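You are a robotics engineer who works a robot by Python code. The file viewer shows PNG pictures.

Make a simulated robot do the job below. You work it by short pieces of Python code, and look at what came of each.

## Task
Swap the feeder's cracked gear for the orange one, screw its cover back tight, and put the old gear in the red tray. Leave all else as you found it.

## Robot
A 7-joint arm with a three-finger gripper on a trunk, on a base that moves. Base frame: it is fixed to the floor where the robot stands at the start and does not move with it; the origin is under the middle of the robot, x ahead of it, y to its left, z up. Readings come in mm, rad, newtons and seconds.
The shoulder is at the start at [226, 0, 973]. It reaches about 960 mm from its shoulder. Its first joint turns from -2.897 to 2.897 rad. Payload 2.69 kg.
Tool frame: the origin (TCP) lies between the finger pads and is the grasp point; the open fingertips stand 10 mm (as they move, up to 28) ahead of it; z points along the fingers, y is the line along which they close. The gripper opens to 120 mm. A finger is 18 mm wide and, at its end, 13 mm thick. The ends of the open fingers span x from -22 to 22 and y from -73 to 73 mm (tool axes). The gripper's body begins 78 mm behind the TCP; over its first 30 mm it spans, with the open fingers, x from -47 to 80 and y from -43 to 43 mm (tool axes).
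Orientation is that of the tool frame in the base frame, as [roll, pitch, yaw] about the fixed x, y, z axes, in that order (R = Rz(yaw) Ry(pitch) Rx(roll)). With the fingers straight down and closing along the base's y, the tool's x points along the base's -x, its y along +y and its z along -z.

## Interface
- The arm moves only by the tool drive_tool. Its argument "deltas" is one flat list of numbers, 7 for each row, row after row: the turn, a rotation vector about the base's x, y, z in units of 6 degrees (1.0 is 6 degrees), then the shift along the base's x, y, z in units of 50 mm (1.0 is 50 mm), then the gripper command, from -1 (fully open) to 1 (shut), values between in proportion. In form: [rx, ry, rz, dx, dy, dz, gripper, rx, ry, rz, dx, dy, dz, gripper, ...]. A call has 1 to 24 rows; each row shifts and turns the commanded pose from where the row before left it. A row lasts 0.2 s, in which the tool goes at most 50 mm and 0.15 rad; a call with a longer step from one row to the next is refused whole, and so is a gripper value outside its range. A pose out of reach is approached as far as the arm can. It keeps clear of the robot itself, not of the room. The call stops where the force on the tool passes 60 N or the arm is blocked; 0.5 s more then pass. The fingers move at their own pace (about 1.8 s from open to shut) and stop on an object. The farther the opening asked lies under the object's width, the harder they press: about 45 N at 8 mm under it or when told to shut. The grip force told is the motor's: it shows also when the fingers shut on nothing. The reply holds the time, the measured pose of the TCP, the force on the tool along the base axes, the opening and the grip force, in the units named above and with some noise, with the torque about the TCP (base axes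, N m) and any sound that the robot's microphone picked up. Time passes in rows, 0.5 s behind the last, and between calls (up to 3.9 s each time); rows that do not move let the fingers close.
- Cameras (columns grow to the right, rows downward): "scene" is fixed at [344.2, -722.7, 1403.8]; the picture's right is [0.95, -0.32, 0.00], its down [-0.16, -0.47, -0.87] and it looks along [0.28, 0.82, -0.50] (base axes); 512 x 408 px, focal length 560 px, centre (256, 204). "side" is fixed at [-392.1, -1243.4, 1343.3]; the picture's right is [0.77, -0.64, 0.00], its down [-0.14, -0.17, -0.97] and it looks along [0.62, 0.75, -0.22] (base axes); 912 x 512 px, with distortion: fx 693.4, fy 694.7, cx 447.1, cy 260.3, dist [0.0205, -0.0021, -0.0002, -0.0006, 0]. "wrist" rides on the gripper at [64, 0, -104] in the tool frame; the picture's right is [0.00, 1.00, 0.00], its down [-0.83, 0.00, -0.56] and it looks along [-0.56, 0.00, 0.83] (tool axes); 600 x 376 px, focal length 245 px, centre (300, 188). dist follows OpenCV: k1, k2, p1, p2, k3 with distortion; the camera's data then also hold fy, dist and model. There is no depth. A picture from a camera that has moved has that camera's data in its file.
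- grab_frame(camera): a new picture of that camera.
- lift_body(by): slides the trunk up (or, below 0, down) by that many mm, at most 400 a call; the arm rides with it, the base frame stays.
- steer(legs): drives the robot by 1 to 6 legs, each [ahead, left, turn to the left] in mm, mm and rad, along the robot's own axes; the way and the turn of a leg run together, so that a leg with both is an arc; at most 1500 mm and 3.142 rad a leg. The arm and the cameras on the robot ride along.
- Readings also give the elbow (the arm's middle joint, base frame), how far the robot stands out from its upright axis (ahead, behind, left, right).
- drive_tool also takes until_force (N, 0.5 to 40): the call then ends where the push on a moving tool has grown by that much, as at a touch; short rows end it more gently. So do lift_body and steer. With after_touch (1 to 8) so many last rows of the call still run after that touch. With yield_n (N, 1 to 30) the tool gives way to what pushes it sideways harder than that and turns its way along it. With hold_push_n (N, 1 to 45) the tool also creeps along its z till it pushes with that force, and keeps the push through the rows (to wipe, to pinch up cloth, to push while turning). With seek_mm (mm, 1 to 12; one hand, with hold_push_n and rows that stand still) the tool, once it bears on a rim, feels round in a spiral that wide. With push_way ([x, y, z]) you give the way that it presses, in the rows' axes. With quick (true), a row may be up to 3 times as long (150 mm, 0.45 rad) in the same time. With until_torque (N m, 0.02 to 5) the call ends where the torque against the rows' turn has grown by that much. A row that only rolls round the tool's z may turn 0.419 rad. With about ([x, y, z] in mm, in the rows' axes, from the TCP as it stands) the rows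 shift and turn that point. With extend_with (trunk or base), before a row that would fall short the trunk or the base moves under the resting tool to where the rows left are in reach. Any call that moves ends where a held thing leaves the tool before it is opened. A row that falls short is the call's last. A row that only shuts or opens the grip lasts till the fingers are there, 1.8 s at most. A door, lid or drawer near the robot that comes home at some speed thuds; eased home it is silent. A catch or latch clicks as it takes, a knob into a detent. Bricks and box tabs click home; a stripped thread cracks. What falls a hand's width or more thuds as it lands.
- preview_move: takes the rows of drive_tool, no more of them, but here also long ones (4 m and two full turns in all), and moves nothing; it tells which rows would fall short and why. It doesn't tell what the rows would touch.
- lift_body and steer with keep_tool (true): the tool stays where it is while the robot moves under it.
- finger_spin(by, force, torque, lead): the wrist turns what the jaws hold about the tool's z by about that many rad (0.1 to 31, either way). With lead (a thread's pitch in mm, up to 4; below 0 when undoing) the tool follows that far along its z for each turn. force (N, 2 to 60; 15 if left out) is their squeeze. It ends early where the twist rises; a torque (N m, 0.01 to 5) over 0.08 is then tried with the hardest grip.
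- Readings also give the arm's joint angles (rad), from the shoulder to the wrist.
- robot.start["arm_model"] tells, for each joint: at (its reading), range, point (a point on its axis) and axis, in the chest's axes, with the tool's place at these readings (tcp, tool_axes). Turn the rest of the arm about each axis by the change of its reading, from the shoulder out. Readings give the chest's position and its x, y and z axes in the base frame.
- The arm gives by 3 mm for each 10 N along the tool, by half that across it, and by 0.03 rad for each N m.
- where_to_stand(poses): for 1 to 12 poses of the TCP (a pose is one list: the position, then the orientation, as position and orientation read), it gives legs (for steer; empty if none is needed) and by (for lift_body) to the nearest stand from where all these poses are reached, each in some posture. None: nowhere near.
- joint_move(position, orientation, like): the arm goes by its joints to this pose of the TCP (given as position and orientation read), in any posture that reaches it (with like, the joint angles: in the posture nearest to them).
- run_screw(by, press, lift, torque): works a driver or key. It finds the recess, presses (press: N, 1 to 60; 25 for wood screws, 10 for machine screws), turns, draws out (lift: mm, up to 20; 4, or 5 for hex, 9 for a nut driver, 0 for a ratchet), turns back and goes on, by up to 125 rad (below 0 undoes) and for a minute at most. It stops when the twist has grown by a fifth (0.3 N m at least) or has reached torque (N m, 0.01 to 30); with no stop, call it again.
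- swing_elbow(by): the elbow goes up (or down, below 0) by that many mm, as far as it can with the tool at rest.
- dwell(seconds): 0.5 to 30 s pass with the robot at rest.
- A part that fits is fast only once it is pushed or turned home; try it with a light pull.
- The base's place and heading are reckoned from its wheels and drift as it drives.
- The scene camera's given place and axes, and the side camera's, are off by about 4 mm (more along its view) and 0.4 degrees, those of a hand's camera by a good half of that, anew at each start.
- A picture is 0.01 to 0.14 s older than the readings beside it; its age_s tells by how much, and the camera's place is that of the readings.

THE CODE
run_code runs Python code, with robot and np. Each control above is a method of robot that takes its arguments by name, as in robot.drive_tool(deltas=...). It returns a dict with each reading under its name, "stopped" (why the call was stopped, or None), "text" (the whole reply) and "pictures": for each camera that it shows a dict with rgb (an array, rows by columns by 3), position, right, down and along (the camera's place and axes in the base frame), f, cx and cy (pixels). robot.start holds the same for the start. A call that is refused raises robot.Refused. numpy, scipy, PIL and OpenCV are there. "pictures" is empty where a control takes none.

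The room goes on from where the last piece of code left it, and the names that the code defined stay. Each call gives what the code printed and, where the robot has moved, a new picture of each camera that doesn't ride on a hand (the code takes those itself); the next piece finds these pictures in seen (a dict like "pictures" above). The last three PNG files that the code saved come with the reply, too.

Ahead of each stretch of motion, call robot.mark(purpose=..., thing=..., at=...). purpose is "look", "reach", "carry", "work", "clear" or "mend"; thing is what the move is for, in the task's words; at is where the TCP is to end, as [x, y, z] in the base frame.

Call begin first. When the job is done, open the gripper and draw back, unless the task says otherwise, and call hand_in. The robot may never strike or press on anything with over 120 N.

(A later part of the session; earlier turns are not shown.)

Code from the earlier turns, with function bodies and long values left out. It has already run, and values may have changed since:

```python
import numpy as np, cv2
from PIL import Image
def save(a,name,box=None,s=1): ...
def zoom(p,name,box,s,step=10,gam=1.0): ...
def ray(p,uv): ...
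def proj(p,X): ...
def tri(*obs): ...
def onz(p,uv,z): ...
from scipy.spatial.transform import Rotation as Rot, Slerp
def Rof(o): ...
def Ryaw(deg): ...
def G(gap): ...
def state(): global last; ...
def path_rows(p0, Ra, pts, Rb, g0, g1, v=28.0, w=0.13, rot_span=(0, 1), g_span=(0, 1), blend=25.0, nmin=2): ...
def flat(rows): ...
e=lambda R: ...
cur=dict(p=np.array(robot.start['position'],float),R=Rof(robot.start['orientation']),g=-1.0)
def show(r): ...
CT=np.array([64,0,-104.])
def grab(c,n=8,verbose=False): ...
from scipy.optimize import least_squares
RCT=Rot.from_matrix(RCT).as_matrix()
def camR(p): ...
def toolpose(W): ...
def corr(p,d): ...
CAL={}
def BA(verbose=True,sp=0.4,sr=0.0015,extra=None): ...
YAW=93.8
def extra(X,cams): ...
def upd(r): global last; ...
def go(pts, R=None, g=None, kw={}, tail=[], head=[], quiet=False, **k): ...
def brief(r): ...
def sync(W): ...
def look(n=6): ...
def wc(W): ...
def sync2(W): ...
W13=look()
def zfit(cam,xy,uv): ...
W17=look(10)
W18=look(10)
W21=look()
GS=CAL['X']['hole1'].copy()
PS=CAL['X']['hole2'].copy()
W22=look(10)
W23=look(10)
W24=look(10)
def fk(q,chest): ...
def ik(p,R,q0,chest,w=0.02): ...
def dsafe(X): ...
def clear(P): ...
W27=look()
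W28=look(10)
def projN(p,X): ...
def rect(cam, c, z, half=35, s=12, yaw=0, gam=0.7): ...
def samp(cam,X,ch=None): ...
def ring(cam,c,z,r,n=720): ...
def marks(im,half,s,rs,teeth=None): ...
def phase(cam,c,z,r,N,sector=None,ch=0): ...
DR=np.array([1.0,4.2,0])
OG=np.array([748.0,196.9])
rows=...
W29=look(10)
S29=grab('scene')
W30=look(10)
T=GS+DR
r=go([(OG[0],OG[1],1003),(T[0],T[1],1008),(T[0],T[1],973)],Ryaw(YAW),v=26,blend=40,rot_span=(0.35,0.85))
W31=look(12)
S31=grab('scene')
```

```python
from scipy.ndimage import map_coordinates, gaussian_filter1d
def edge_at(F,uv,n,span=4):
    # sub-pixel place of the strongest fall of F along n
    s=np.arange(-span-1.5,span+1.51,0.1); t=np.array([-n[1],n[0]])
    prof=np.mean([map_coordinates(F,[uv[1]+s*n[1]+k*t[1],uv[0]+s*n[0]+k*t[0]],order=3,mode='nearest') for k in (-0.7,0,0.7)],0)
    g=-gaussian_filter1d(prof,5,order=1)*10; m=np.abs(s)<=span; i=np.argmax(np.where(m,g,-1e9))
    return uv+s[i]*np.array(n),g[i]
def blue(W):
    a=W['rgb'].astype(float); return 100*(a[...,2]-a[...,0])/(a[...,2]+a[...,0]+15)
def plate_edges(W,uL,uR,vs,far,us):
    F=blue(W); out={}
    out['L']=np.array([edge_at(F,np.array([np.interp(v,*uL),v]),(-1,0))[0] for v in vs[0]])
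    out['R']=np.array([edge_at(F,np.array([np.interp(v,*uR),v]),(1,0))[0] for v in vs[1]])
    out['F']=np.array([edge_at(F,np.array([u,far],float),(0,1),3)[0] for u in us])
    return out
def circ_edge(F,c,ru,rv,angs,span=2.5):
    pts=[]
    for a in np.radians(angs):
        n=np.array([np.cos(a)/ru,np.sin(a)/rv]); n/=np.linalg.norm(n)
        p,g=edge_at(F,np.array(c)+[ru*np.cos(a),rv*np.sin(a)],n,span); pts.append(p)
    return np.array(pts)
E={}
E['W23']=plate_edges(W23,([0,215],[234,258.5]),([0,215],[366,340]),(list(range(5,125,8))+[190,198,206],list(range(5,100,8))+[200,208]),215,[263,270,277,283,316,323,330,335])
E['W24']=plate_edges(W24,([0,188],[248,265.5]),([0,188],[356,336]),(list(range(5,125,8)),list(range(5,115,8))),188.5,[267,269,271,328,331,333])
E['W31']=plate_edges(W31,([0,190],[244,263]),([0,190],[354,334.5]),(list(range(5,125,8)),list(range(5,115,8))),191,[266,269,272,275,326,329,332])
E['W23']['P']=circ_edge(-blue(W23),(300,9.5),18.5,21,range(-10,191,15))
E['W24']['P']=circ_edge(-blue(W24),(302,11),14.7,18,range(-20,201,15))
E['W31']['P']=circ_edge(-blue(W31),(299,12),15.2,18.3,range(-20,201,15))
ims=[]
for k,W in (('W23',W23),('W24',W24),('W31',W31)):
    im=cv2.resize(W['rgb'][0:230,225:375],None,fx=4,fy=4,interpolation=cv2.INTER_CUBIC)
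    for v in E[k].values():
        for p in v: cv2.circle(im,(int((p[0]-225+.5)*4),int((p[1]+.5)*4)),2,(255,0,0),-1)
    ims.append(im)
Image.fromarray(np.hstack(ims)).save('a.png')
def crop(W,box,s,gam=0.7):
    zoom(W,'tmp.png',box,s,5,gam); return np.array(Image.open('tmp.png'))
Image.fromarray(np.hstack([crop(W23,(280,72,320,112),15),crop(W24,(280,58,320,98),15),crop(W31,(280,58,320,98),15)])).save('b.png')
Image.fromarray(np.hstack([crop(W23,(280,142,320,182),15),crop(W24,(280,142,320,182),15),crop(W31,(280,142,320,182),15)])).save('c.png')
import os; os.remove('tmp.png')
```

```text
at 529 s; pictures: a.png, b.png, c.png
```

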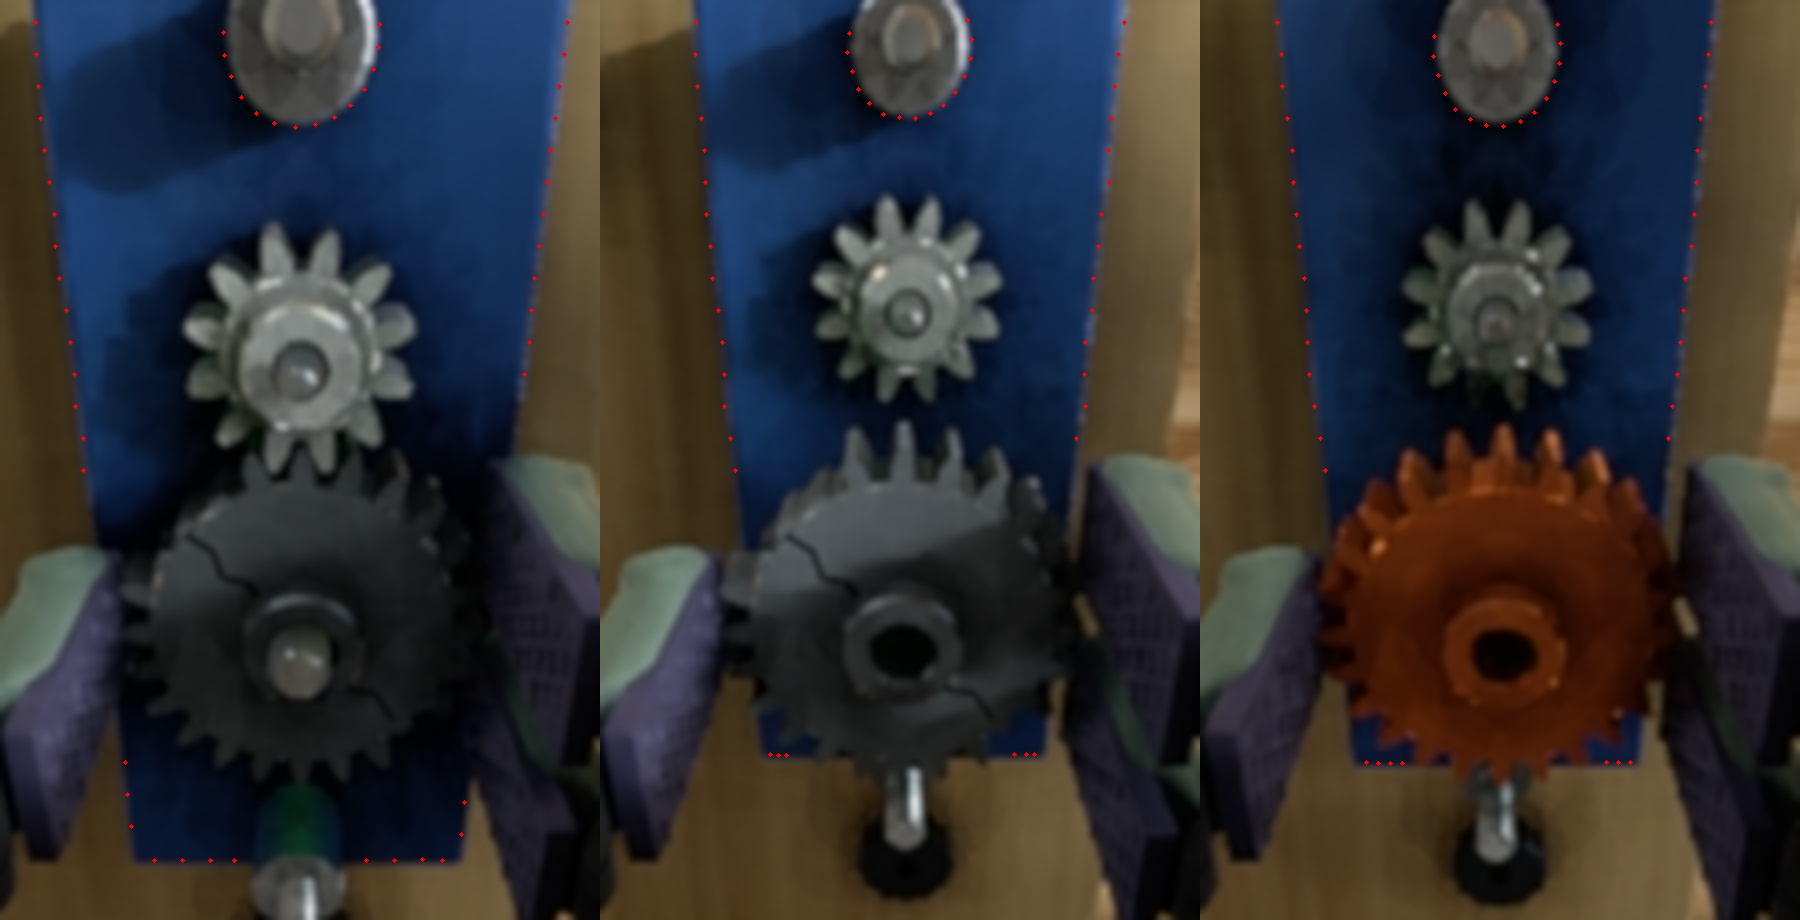

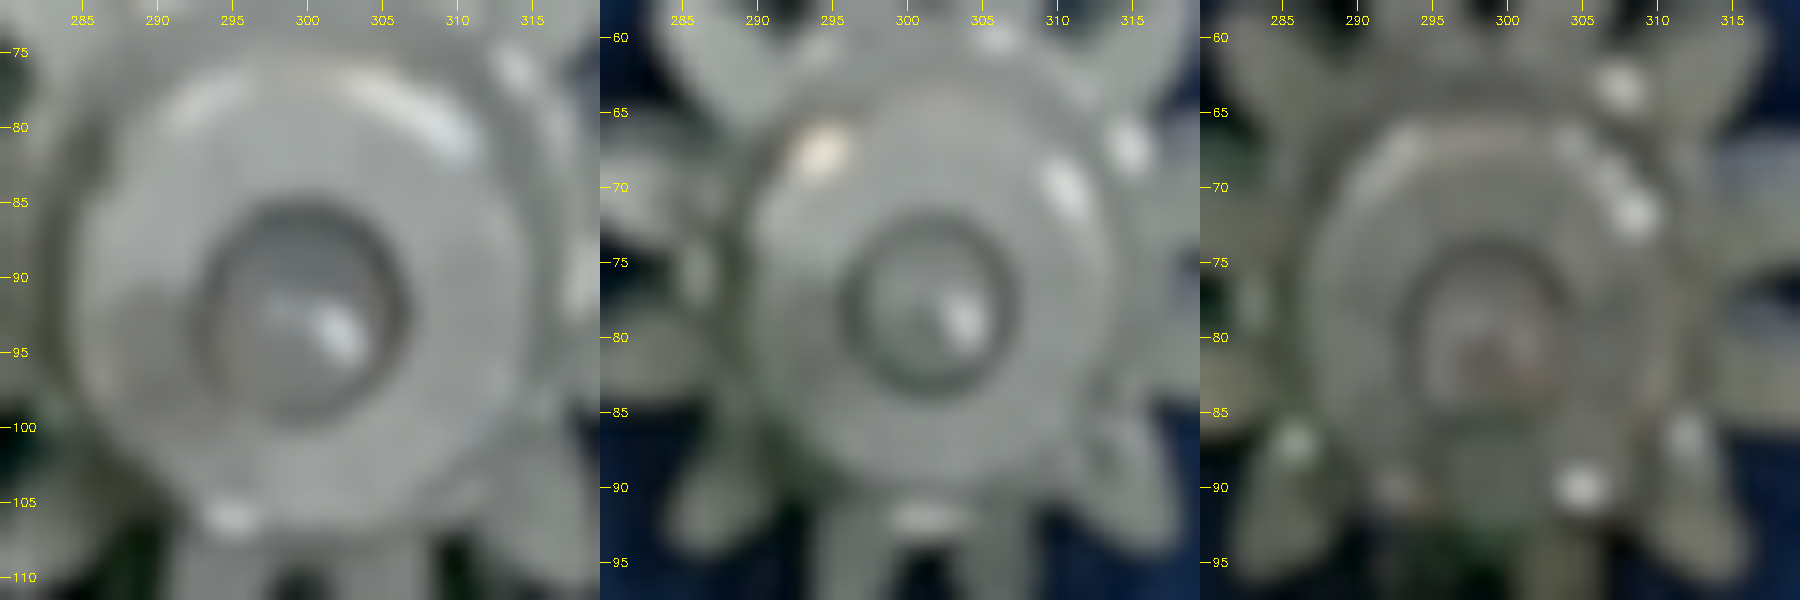

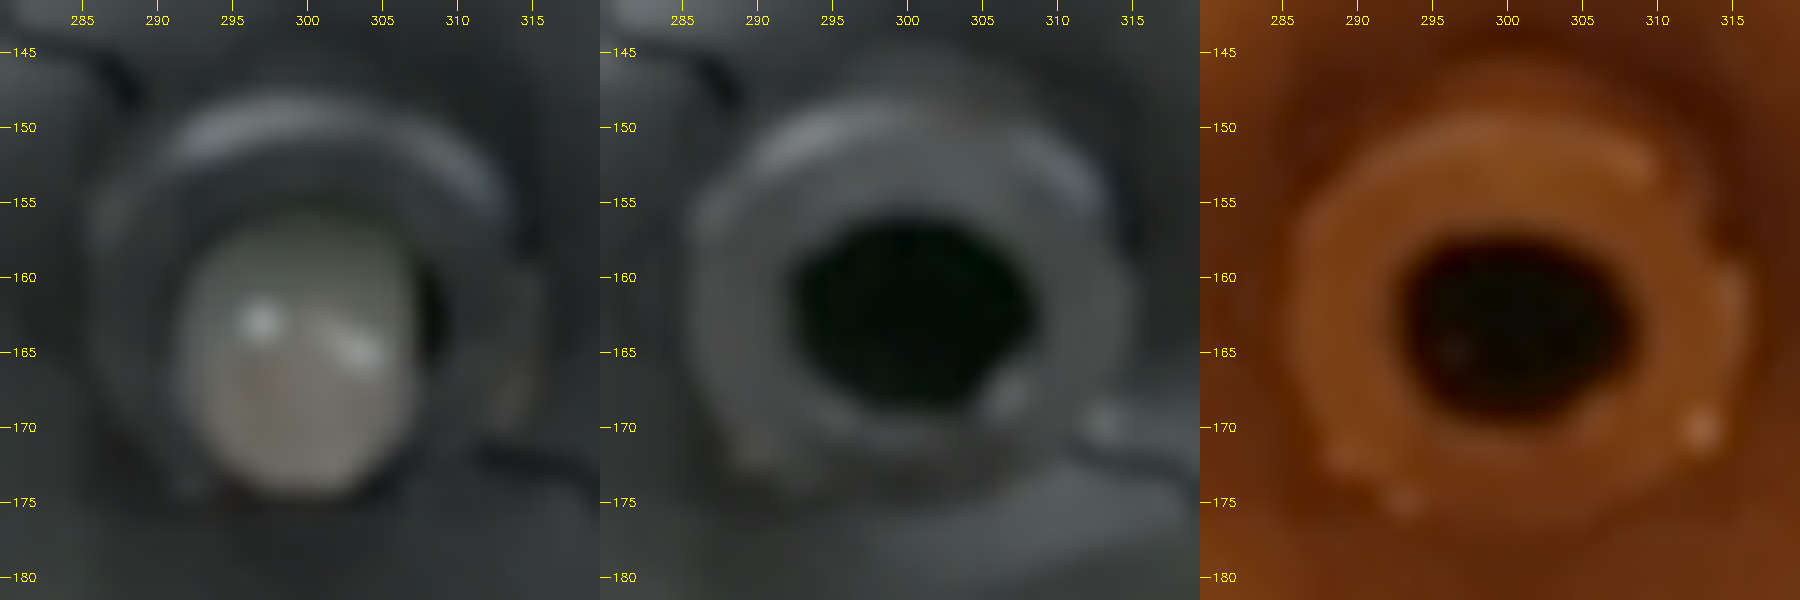

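```python
# feeder frame: origin on the gear shaft's axis, y along the line of centres, z as in the base frame
def Rz(a): return Rot.from_euler('z',a,degrees=True).as_matrix()
CW=corr({'position':CT.copy(),'right':RCT[:,0],'down':RCT[:,1],'along':RCT[:,2],'f':245.3,'cx':300.,'cy':188.},CAL['w'])  # camera in the tool frame
def camF(p,R):
    q=dict(CW); q['position']=p+R@CW['position']
    for k in ('right','down','along'): q[k]=R@CW[k]
    return q
def back(cam,uv,z):
    uv=np.atleast_2d(uv); d=cam['along']+np.outer((uv[:,0]-cam['cx'])/cam['f'],cam['right'])+np.outer((uv[:,1]-cam['cy'])/cam['f'],cam['down'])
    return cam['position']+d*((z-cam['position'][2])/d[:,2])[:,None]
def pose0(W,dr):
    p,R=toolpose(W); return Rz(-3.8).dot(p-np.array([GS[0],GS[1],0])-dr),Rz(-3.8)@R
pin={'W23':(299.7,92.4),'W24':(301.5,77.9),'W31':(298.7,79.5)}
Ws={'W23':(W23,0*DR),'W24':(W24,0*DR),'W31':(W31,DR)}
def fitF(x):
    w,yf,yp,rp,zp,zpin=x[:6]; r=[(zp-929)/0.7,(zpin-930)/1.5]
    for i,(k,(W,dr)) in enumerate(Ws.items()):
        d=x[6+6*i:12+6*i]; p,R=pose0(W,dr); p=p+d[:3]; R=Rot.from_rotvec(d[3:]).as_matrix()@R; c=camF(p,R)
        r+=list(d[:2]/3)+[d[2]/0.8]+list(d[3:5]/0.0015)+[d[5]/0.01]
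        r+=list((back(c,E[k]['L'],910.5)[:,0]-w)/0.25)+list((back(c,E[k]['R'],910.5)[:,0]+w)/0.25)+list((back(c,E[k]['F'],910.5)[:,1]-yf)/0.3)
        Q=back(c,E[k]['P'],zp); r+=list((np.hypot(Q[:,0],Q[:,1]-yp)-rp)/0.25)
        Q=back(c,pin[k],zpin)[0]; r+=[Q[0]/0.15,(Q[1]+36)/0.15]
        if k=='W23':
            Q=back(c,(300.5,162.5),928.3)[0]; r+=[Q[1]/0.4]
    return np.array(r)
s=least_squares(fitF,np.r_[29.2,53,-67,7,929,930,np.zeros(18)],loss='soft_l1'); FM=s.x[:6].copy(); print(FM.round(2),s.cost)
for i,(k,(W,dr)) in enumerate(Ws.items()):
    d=s.x[6+6*i:12+6*i]; p,R=pose0(W,dr); p=p+d[:3]; R=Rot.from_rotvec(d[3:]).as_matrix()@R
    uv,zt=((300.5,162.5),12.0) if k!='W31' else ((300.5,163.3),12.0)
    b=back(CW,uv,zt)[0]; bb=p+R@(b+[0,0,18])
    print(k,d.round(3),'TCP',p.round(2),'yaw',np.degrees(np.arctan2(-R[1,0],-R[0,0])).round(2),'bore in tool',b.round(2),'bore bottom in F',bb.round(2))
```

```text
[ 29.33  51.16 -66.38   7.64 929.04 929.98] 58.670994341907985
W23 [ 6.610e-01  1.721e+00  6.920e-01  1.000e-03  2.000e-03 -3.000e-03] TCP [-9.0000e-02  1.4500e+00  9.4104e+02] yaw 90.09 bore in tool [ 1.64  0.56 12.  ] bore bottom in F [-7.0000e-01 -2.8000e-01  9.1104e+02]
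W24 [ 1.670e-01  1.801e+00 -5.440e-01  1.000e-03  2.000e-03  1.000e-03] TCP [7.7000e-01 1.7000e+00 9.7418e+02] yaw 90.33 bore in tool [ 1.64  0.56 12.  ] bore bottom in F [ 1.4000e-01 -6.0000e-02  9.4419e+02]
W31 [-4.640e-01  2.307e+00 -4.630e-01 -1.000e-03  5.000e-03  2.000e-03] TCP [-5.300e-01  8.300e-01  9.723e+02] yaw 90.32 bore in tool [ 1.17  0.57 12.  ] bore bottom in F [-1.310e+00 -3.800e-01  9.423e+02]
at 529 s; pictures: none, as the robot has not moved
```

```python
robot.mark(purpose='work',thing='orange gear',at=[581.3,31.0,941])
p=cur['p']+[1.28,0.39,0]
r=go([(p[0],p[1],970),(p[0],p[1],937.5)],v=3.5,blend=2,kw=dict(until_force=7))
W32=look(10); S32=grab('scene')
zoom(W32,'a.png',(230,0,370,240),5,10,gam=0.7)
zoom(S32,'c.png',(210,175,300,265),10,10,gam=0.7)
```

```text
t: 530.9
position: [581.3, 31.1, 965.1]
orientation: [3.14, 0.002, -1.506]
contact_force: [-0.1, 0.3, 1.0]
wrist_torque: [-0.04, 0.02, 0.05]
finger_gap: 50.7
grasp_force: 33.7
joint angles: [-1.538, 1.878, 1.154, 1.957, 1.115, 1.819, 0.969]
elbow: [268.5, 182.3, 1096.5]
stopped in row 6: the force on the tool changed by as much as was asked; the commanded pose now lies on the row's line, as far along as the tool got
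measured [581.67  30.9  965.84] minus commanded [ 0.37 -0.2   0.74] [-0.0014  0.0008  0.0036] tool z [-2.5e-03  5.0e-04 -1.0e+00]
at 531 s; pictures: scene, side, a.png, c.png
```

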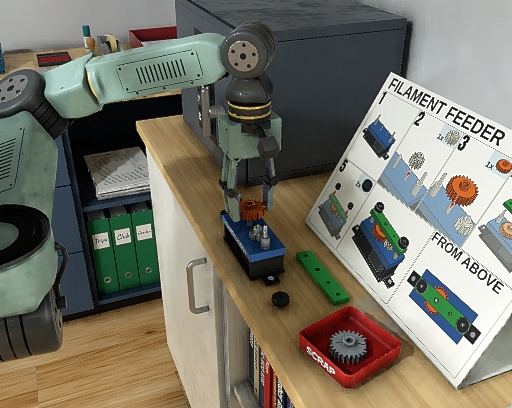

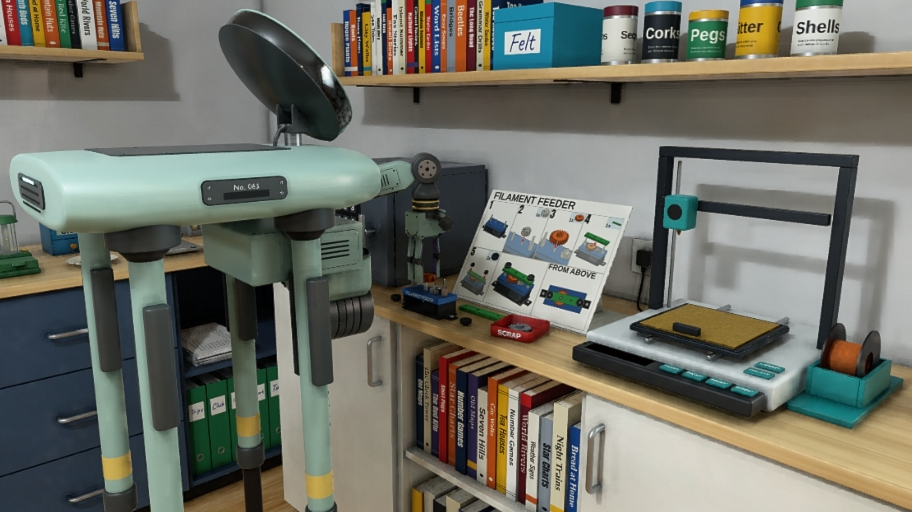

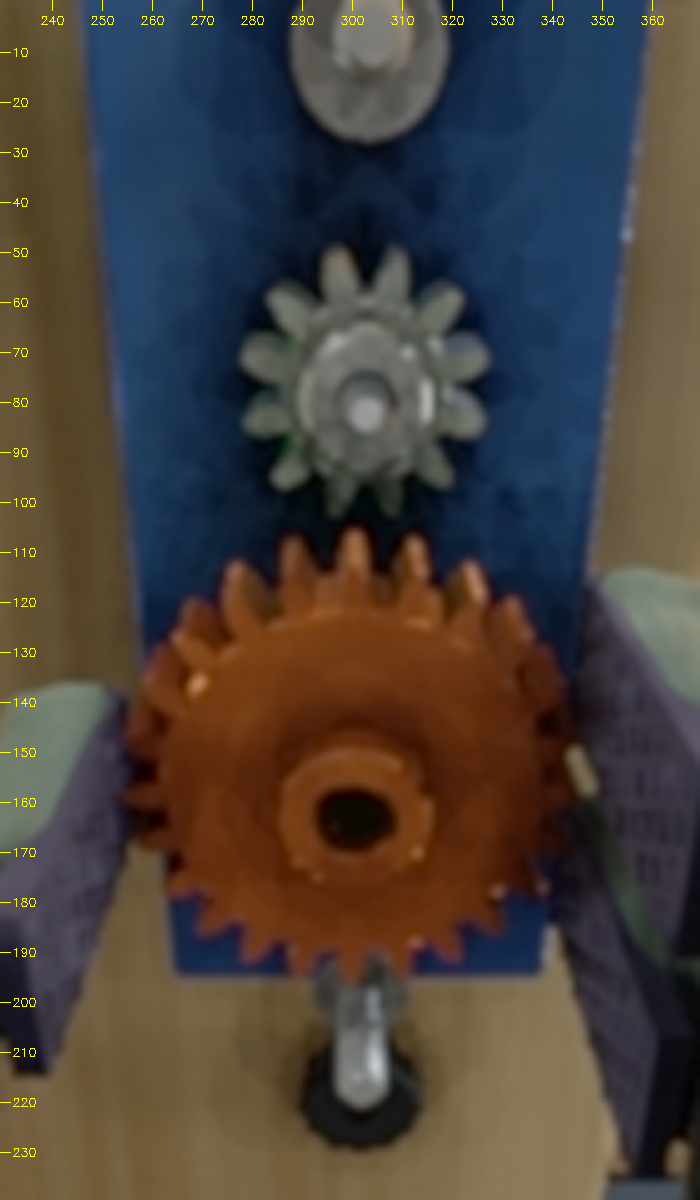

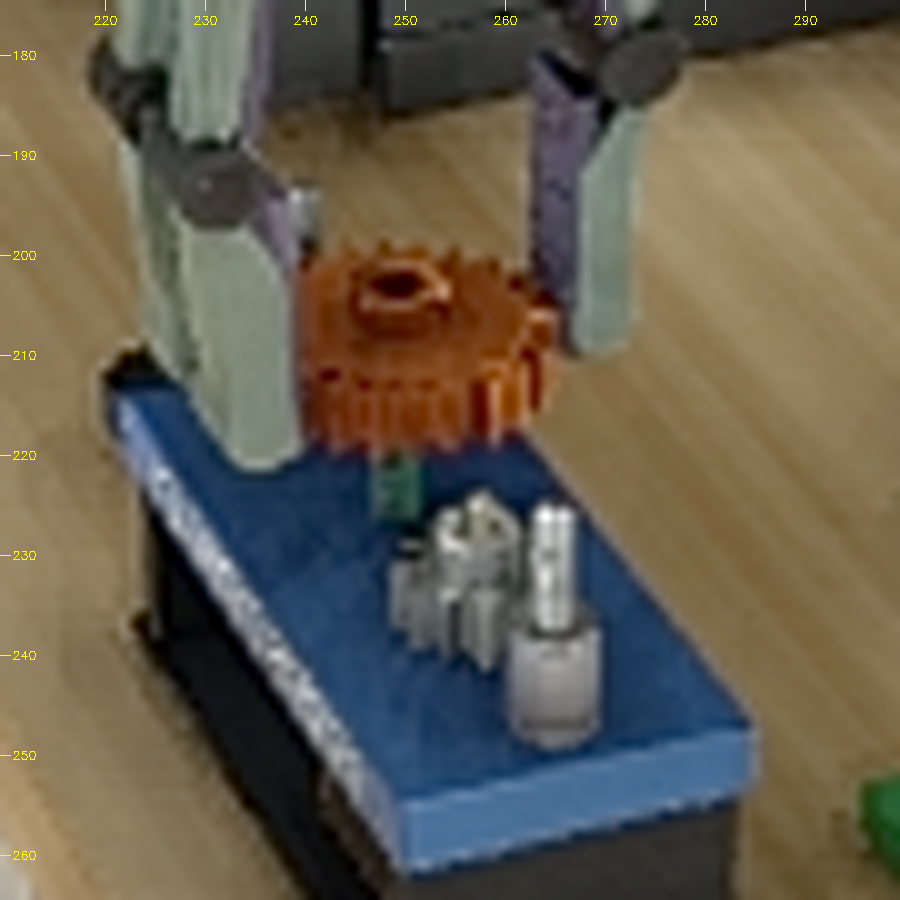

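```python
def fitpose(W,dr=None,use=('L','R','F','P'),vsL=None,vsR=None,us=None,show=None,extra=None):
    dr=DR if dr is None else dr
    w,yf,yp,rp,zp,zpin=FM; p0,R0_=pose0(W,dr); d=np.array([0,1.8,0,0,0.002,0.]); F=blue(W)
    for it in range(3):
        c=camF(p0+d[:3],Rot.from_rotvec(d[3:]).as_matrix()@R0_); Ee={}; span=4 if it==0 else 2
        def line(A,B,vs,n):
            uv=projN(c,np.linspace(A,B,200)); o=np.argsort(uv[:,1]); return np.array([edge_at(F,np.array([np.interp(v,uv[o,1],uv[o,0]),v],float),n,span)[0] for v in vs])
        Ee['L']=line([w,-75,910.5],[w,yf,910.5],vsL or range(5,125,8),(-1,0)); Ee['R']=line([-w,-75,910.5],[-w,yf,910.5],vsR or range(5,105,8),(1,0))
        if 'F' in use: Ee['F']=np.array([edge_at(F,projN(c,np.array([x,yf,910.5])),(0,1),span)[0] for x in (us or (-27,-25,-23,23,25,27))])
        if 'P' in use:
            pts=[]; c0=projN(c,np.array([0,yp,zp]))
            for a in np.radians(range(-10,191,15)):
                uv=projN(c,np.array([rp*np.cos(a),yp+rp*np.sin(a),zp])); n=uv-c0; n/=np.linalg.norm(n)
                if uv[1]>4: pts.append(edge_at(-F,uv,n,span)[0])
            Ee['P']=np.array(pts)
        def f(d):
            c=camF(p0+d[:3],Rot.from_rotvec(d[3:]).as_matrix()@R0_)
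            r=list(d[:2]/3)+[d[2]/0.8,d[3]/0.0015,(d[4]-0.002)/0.0015,d[5]/0.01]
            r+=list((back(c,Ee['L'],910.5)[:,0]-w)/0.25)+list((back(c,Ee['R'],910.5)[:,0]+w)/0.25)
            if 'F' in Ee: r+=list((back(c,Ee['F'],910.5)[:,1]-yf)/0.3)
            if 'P' in Ee: Q=back(c,Ee['P'],zp); r+=list((np.hypot(Q[:,0],Q[:,1]-yp)-rp)/0.25)
            if extra: r+=list(extra(c))
            return np.array(r)
        s=least_squares(f,d,loss='soft_l1'); d=s.x
    p=p0+d[:3]; R=Rot.from_rotvec(d[3:]).as_matrix()@R0_
    print('fit',d.round(3),'cost',round(s.cost,1),'TCP in F',p.round(2),'yaw',np.degrees(np.arctan2(-R[1,0],-R[0,0])).round(2),'z axis',R[:,2].round(4))
    if show:
        im=cv2.resize(W['rgb'][0:260,215:385],None,fx=4,fy=4,interpolation=cv2.INTER_CUBIC)
        for v in Ee.values():
            for q in v: cv2.circle(im,(int((q[0]-215+.5)*4),int((q[1]+.5)*4)),2,(255,0,0),-1)
        Image.fromarray(im).save(show)
    return p,R
BORE=np.array([1.17,0.57,30.])
for W in (W31,W32):
    p,R=fitpose(W,show='a.png'); print('bore',(p+R@BORE).round(2))
```

```text
fit [-5.600e-01  2.238e+00 -4.490e-01 -0.000e+00  4.000e-03  2.000e-03] cost 11.8 TCP in F [-6.3000e-01  7.6000e-01  9.7231e+02] yaw 90.31 z axis [-5.9e-03 -9.0e-04 -1.0e+00]
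bore [-1.3700e+00 -4.4000e-01  9.4232e+02]
fit [-3.740e-01  1.724e+00 -4.650e-01 -1.000e-03  4.000e-03  6.000e-03] cost 17.5 TCP in F [  1.29   1.87 965.38] yaw 90.46 z axis [-0.0066  0.     -1.    ]
bore [5.3000e-01 7.0000e-01 9.3538e+02]
at 531 s; pictures: a.png
```

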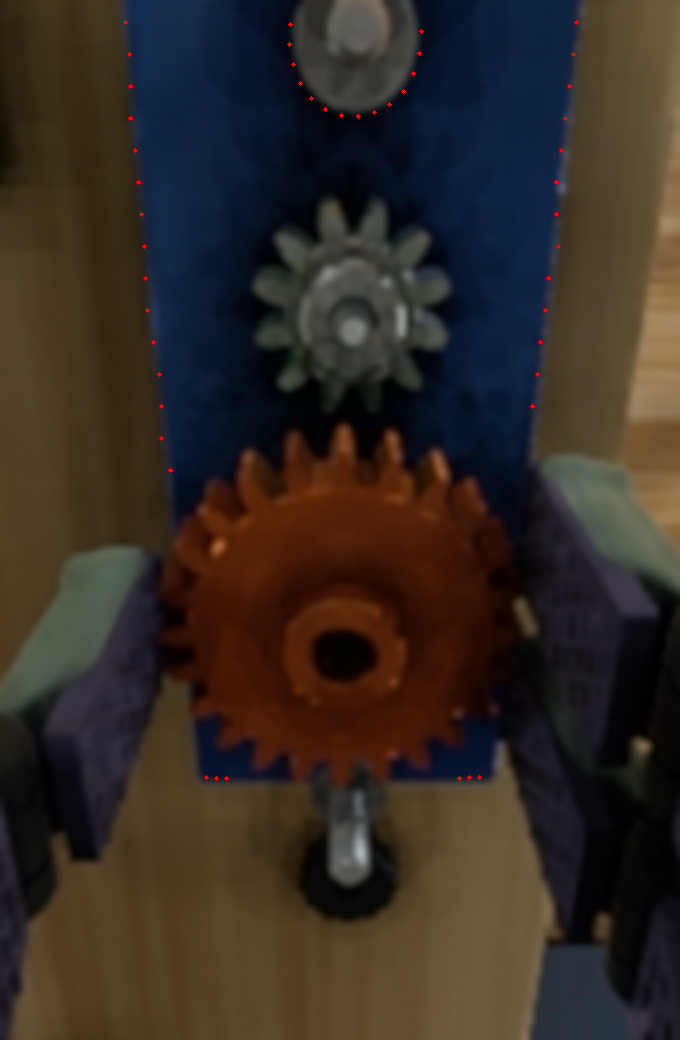

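```python
cur['p']=np.array([p_ for p_ in (T[0]+1.28,T[1]+0.39,965.8)]); cur['R']=Ryaw(YAW)
dd=Rz(3.8)@np.array([-0.5,-0.75,0]); q=cur['p']+dd
head=[[0,0,0,dd[0]/50,dd[1]/50,0.2/50,cur['g']],[0,0,0,0,0,0,cur['g']]]
cur['p']=q+[0,0,0.2]
r=go([(q[0],q[1],937.5)],v=3.5,head=head,kw=dict(until_force=9))
W33=look(10); S33=grab('scene')
p,R=fitpose(W33,show='a.png',vsR=range(5,95,8),us=(-27,-25,-23,-20,20,23,25,27)); print('bore',(p+R@BORE).round(2))
zoom(S33,'c.png',(210,175,300,265),10,10,gam=0.7)
```

```text
t: 534.2
position: [580.1, 29.2, 940.5]
orientation: [3.14, 0.002, -1.506]
contact_force: [0.1, 0.5, -0.3]
wrist_torque: [-0.02, 0.03, -0.01]
finger_gap: 50.7
grasp_force: 34.5
joint angles: [-1.546, 1.847, 1.189, 2.002, 1.15, 1.787, 0.953]
elbow: [265.0, 184.1, 1086.0]
stopped in row 13: the force on the tool changed by as much as was asked; the commanded pose now lies on the row's line, as far along as the tool got
measured [580.04  29.74 941.77] minus commanded [-0.06  0.54  1.27] [-0.0009  0.0014  0.0045] tool z [-3.1e-03  9.0e-04 -1.0e+00]
fit [ 2.660e-01  1.597e+00 -4.640e-01 -1.000e-03  5.000e-03  2.000e-03] cost 10.5 TCP in F [2.2000e-01 6.9000e-01 9.4131e+02] yaw 90.29 z axis [-8.e-03 -1.e-04 -1.e+00]
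bore [-5.8000e-01 -4.8000e-01  9.1132e+02]
at 534 s; pictures: scene, side, a.png, c.png
```

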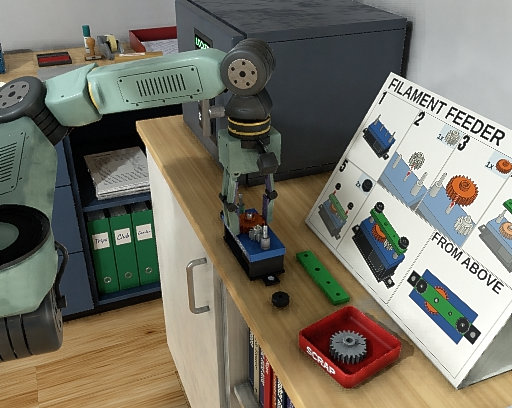

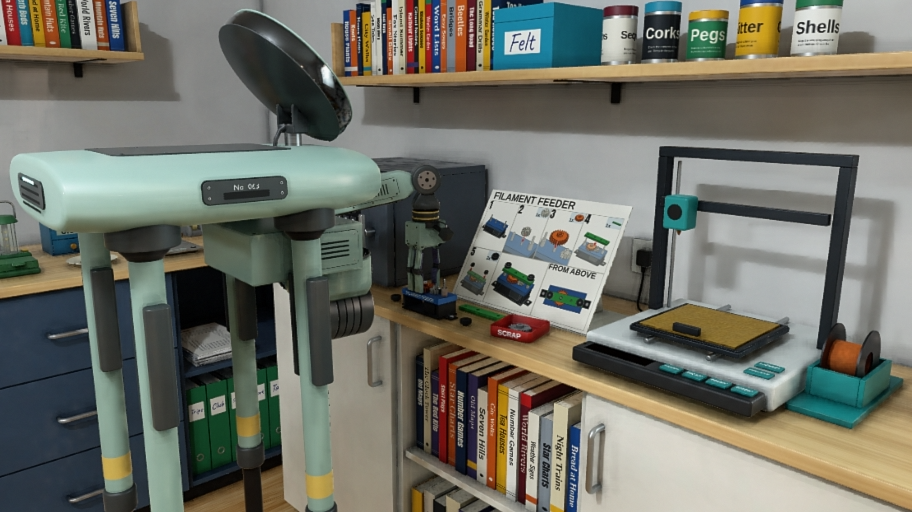

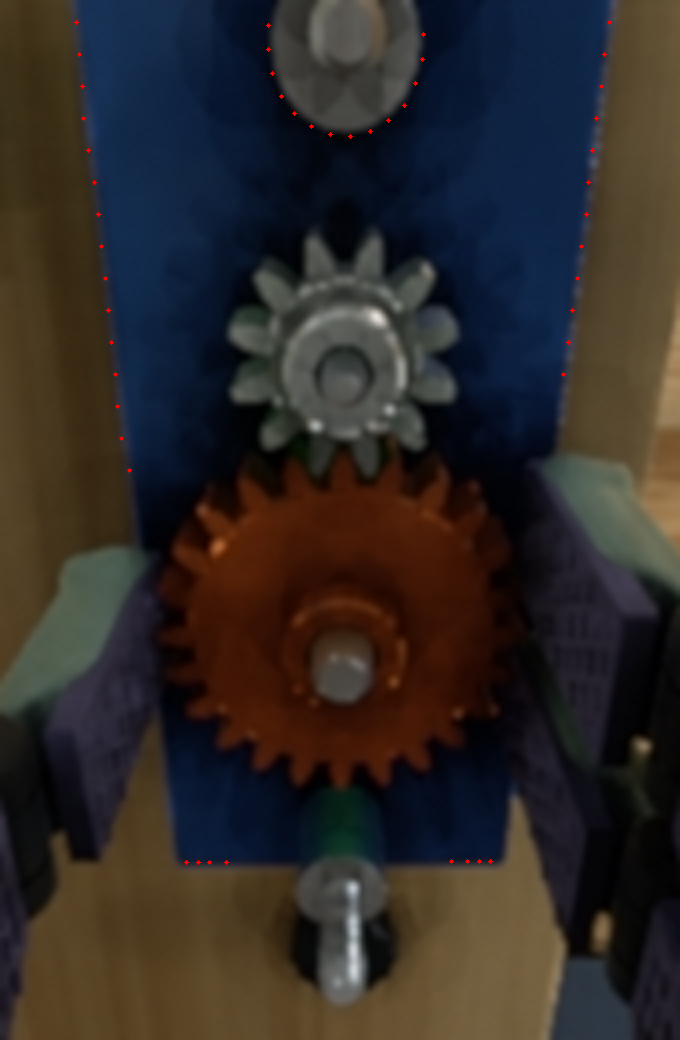

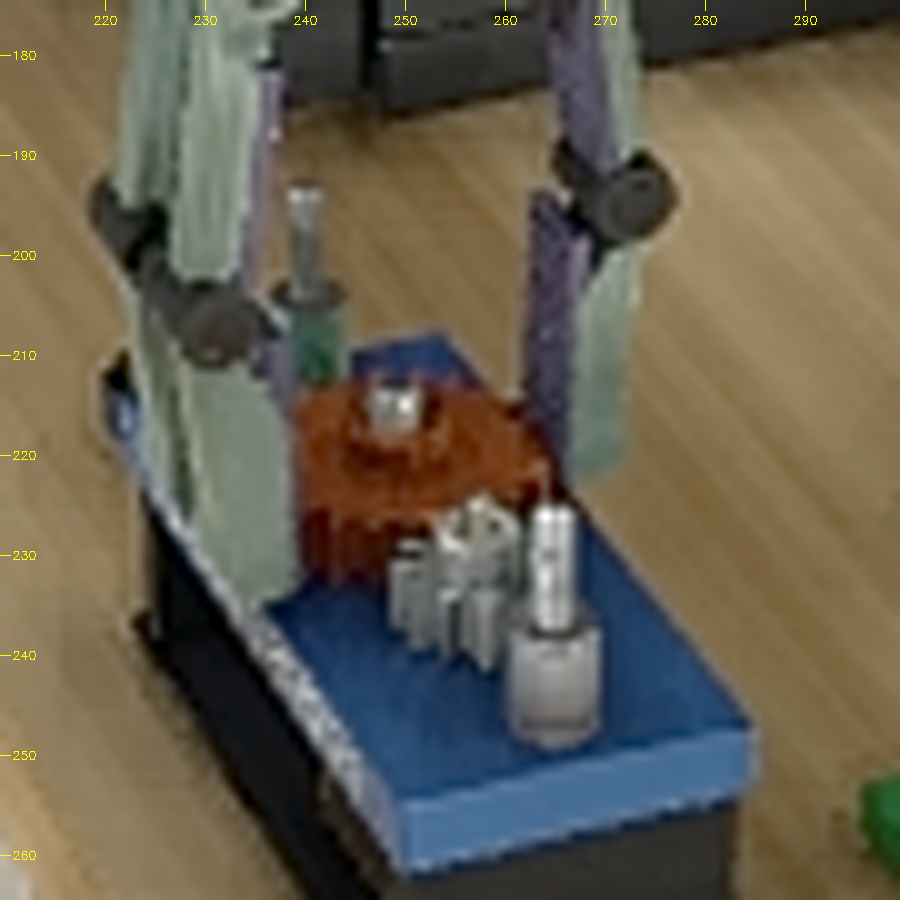

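```python
cur['p']=np.array([q[0],q[1],941.6]); cur['R']=Ryaw(YAW)
robot.mark(purpose='clear',thing='orange gear',at=[581,30,1000])
r=robot.drive_tool(deltas=[0,0,0,0,0,0,G(62)]); upd(r); cur['g']=G(62); print(r['t'],r['finger_gap'],r['contact_force'])
W34=look(10); zoom(W34,'c.png',(230,0,370,240),4.5,10,gam=0.7)
robot.mark(purpose='reach',thing='feeder cover',at=[663.7,-77.2,890.3])
r=go([(q[0],q[1],1008),(663.7,-77.2,995),(663.7,-77.2,890.4)],Ryaw(YAW),G(40),v=24,blend=32,g_span=(0.25,0.6))
W35=look(10); S35=grab('scene')
Image.fromarray(np.hstack([crop(W21,(240,0,360,260),5),crop(W35,(240,0,360,260),5)])).save('a.png'); os.remove('tmp.png')
zoom(S35,'b.png',(210,175,300,265),10,10,gam=0.7)
```

```text
534.9 62.7 [0.2, -0.1, 0.2]
measured [580.02  29.83 941.66] minus commanded [-0.83 -0.43  0.06] [0.0008 0.0033 0.003 ] tool z [-3.3e-03  8.0e-04 -1.0e+00]
t: 538.4
position: [662.7, -78.9, 891.1]
orientation: [-3.14, -0.001, -1.509]
contact_force: [0.1, -0.5, -0.1]
wrist_torque: [0.01, 0.03, -0.01]
finger_gap: 39.9
grasp_force: 0.0
joint angles: [-1.197, 1.887, 1.386, 1.932, 1.21, 1.623, 0.738]
elbow: [381.7, 149.0, 1091.3]
measured [662.78 -79.14 891.8 ] minus commanded [-0.92 -1.94  1.4 ] [ 0.     -0.0004  0.0004] tool z [ 4.e-04  0.e+00 -1.e+00]
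at 538 s; pictures: scene, side, c.png, a.png, b.png
```

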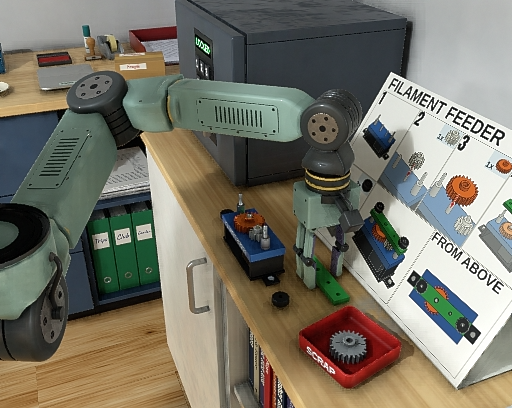

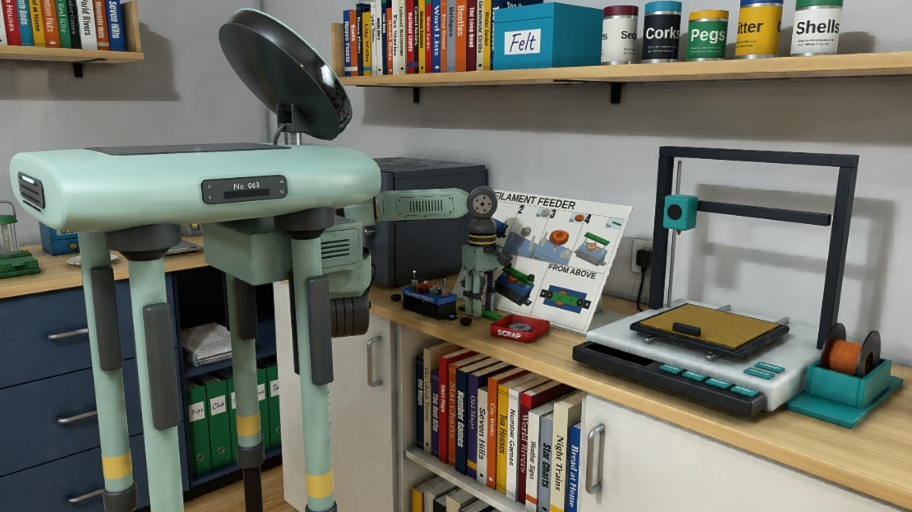

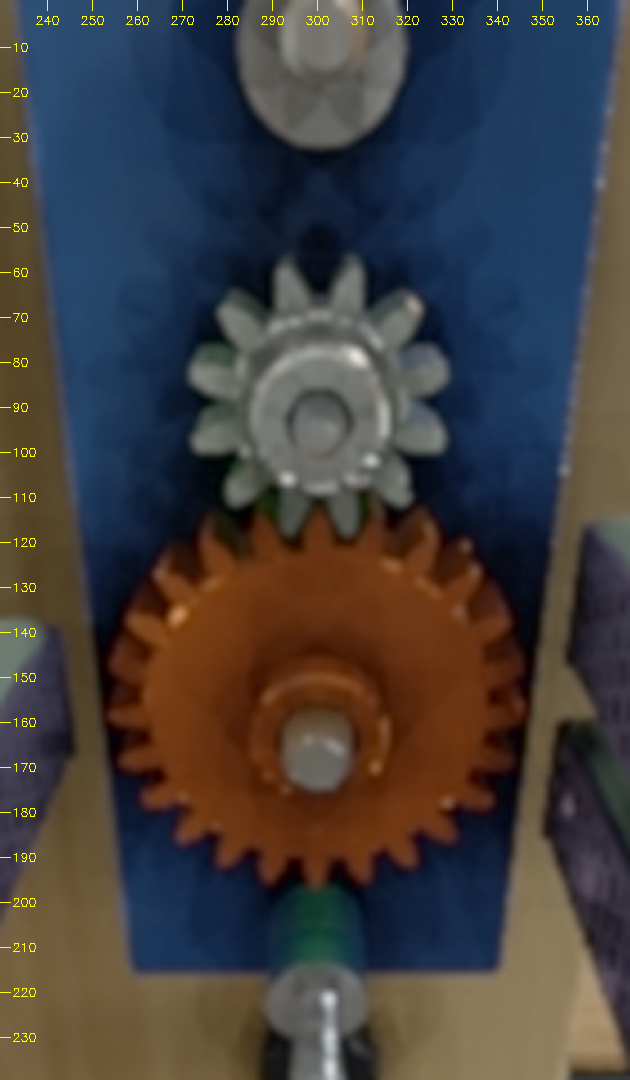

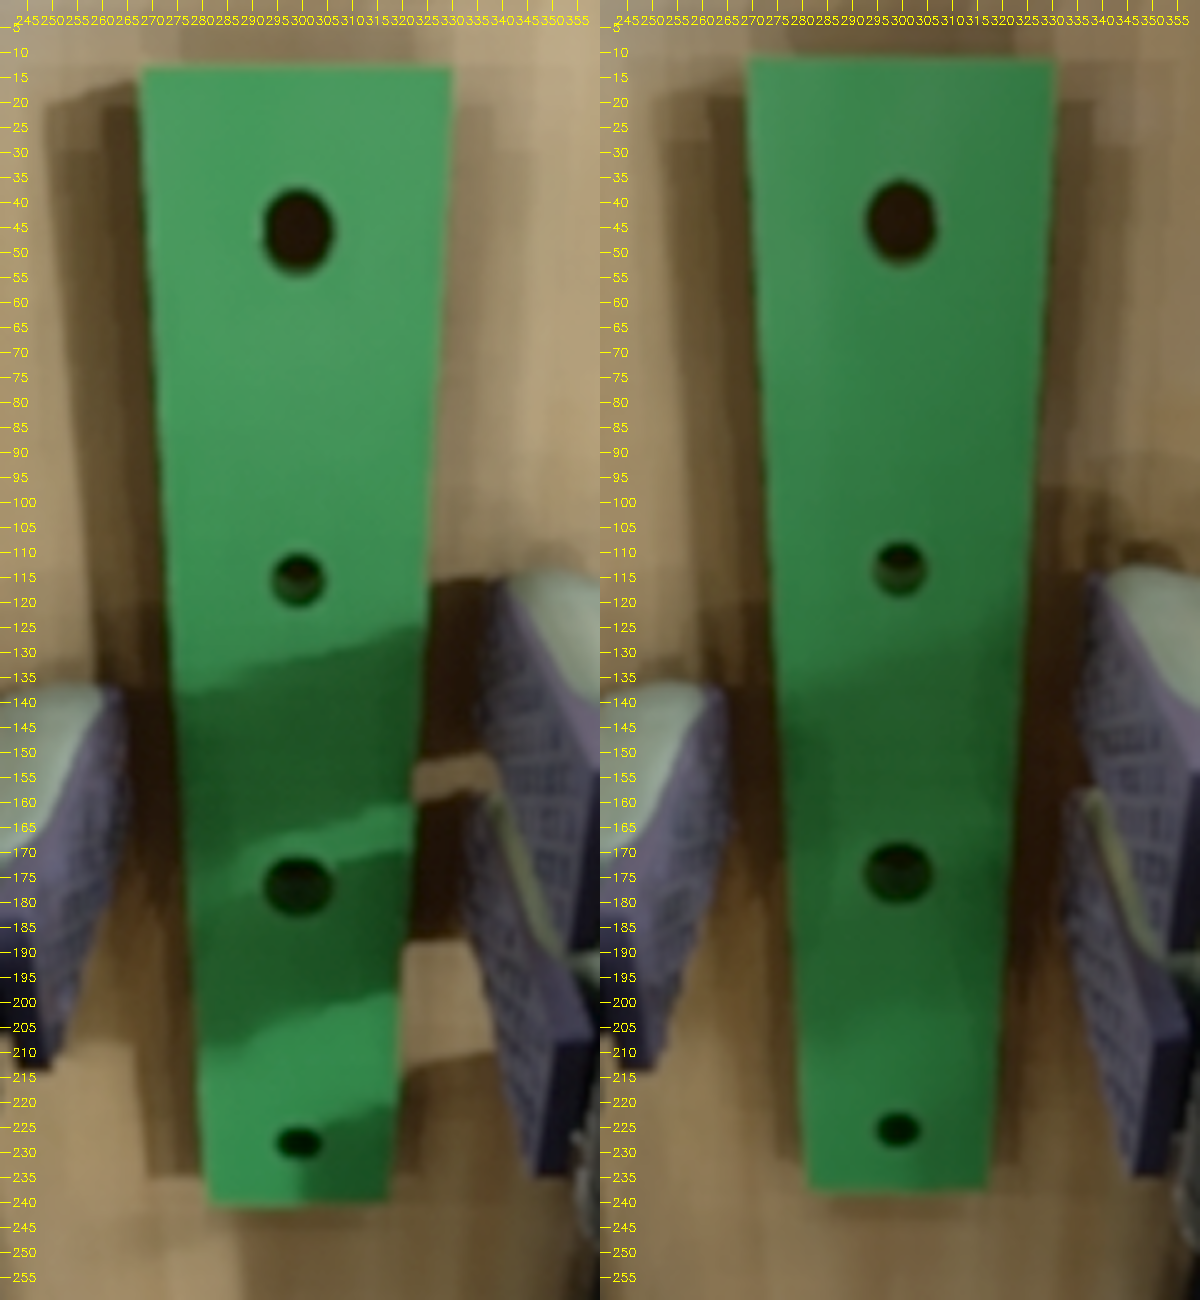

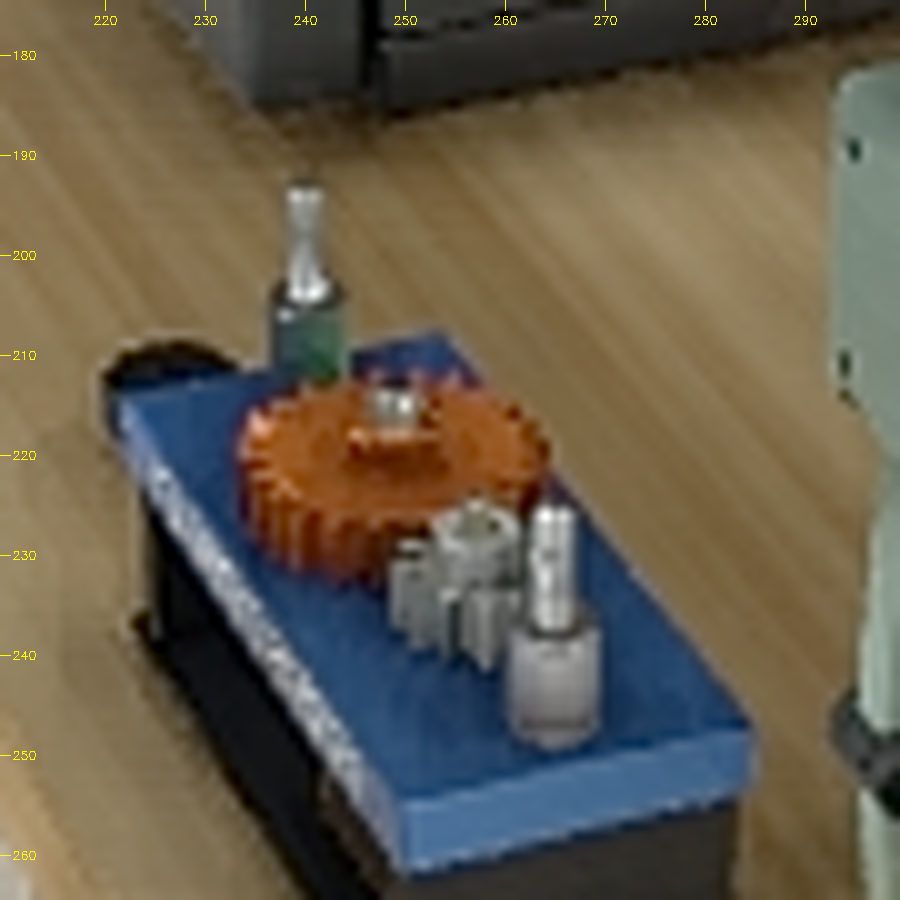

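```python
r=robot.drive_tool(deltas=[0,0,0,0,0,0,G(16)]); upd(r); cur['g']=G(16); brief(r)
robot.mark(purpose='carry',thing='feeder cover',at=[581.2,18.7,960])
r=go([(663.7,-77.2,1003),(581.2,18.7,1010),(581.2,18.7,987)],Ryaw(YAW),v=24,blend=28)
W36=look(12); S36=grab('scene')
Image.fromarray(np.hstack([crop(W18,(240,0,360,260),5),crop(W36,(240,0,360,260),5)])).save('a.png')
Image.fromarray(np.hstack([crop(W17,(280,26,320,66),15),crop(W18,(280,26,320,66),15),crop(W36,(280,26,320,66),15)])).save('b.png'); os.remove('tmp.png')
zoom(S36,'c.png',(210,165,300,265),10,10,gam=0.7)
```

```text
t: 539.8
position: [662.6, -79.0, 891.1]
orientation: [-3.14, -0.001, -1.509]
contact_force: [-0.3, -0.2, 0.3]
mean force: [-0.03, -0.03, -0.16]
wrist_torque: [0.04, -0.02, 0.02]
finger_gap: 26.1
grasp_force: 42.0
joint angles: [-1.199, 1.887, 1.386, 1.932, 1.21, 1.623, 0.737]
elbow: [381.7, 149.0, 1091.3]
t: 542.8
position: [581.1, 15.2, 986.1]
orientation: [-3.14, -0.003, -1.509]
contact_force: [0.8, -0.2, -0.7]
wrist_torque: [0.01, 0.02, 0.01]
finger_gap: 26.1
grasp_force: 42.0
joint angles: [-1.511, 1.899, 1.11, 1.943, 1.08, 1.848, 0.932]
elbow: [277.0, 177.4, 1105.5]
measured [580.7   17.74 986.45] minus commanded [-0.5  -0.96 -0.55] [ 0.0009 -0.0016  0.002 ] tool z [ 1.6e-03  9.0e-04 -1.0e+00]
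at 543 s; pictures: scene, side, a.png, b.png, c.png
```

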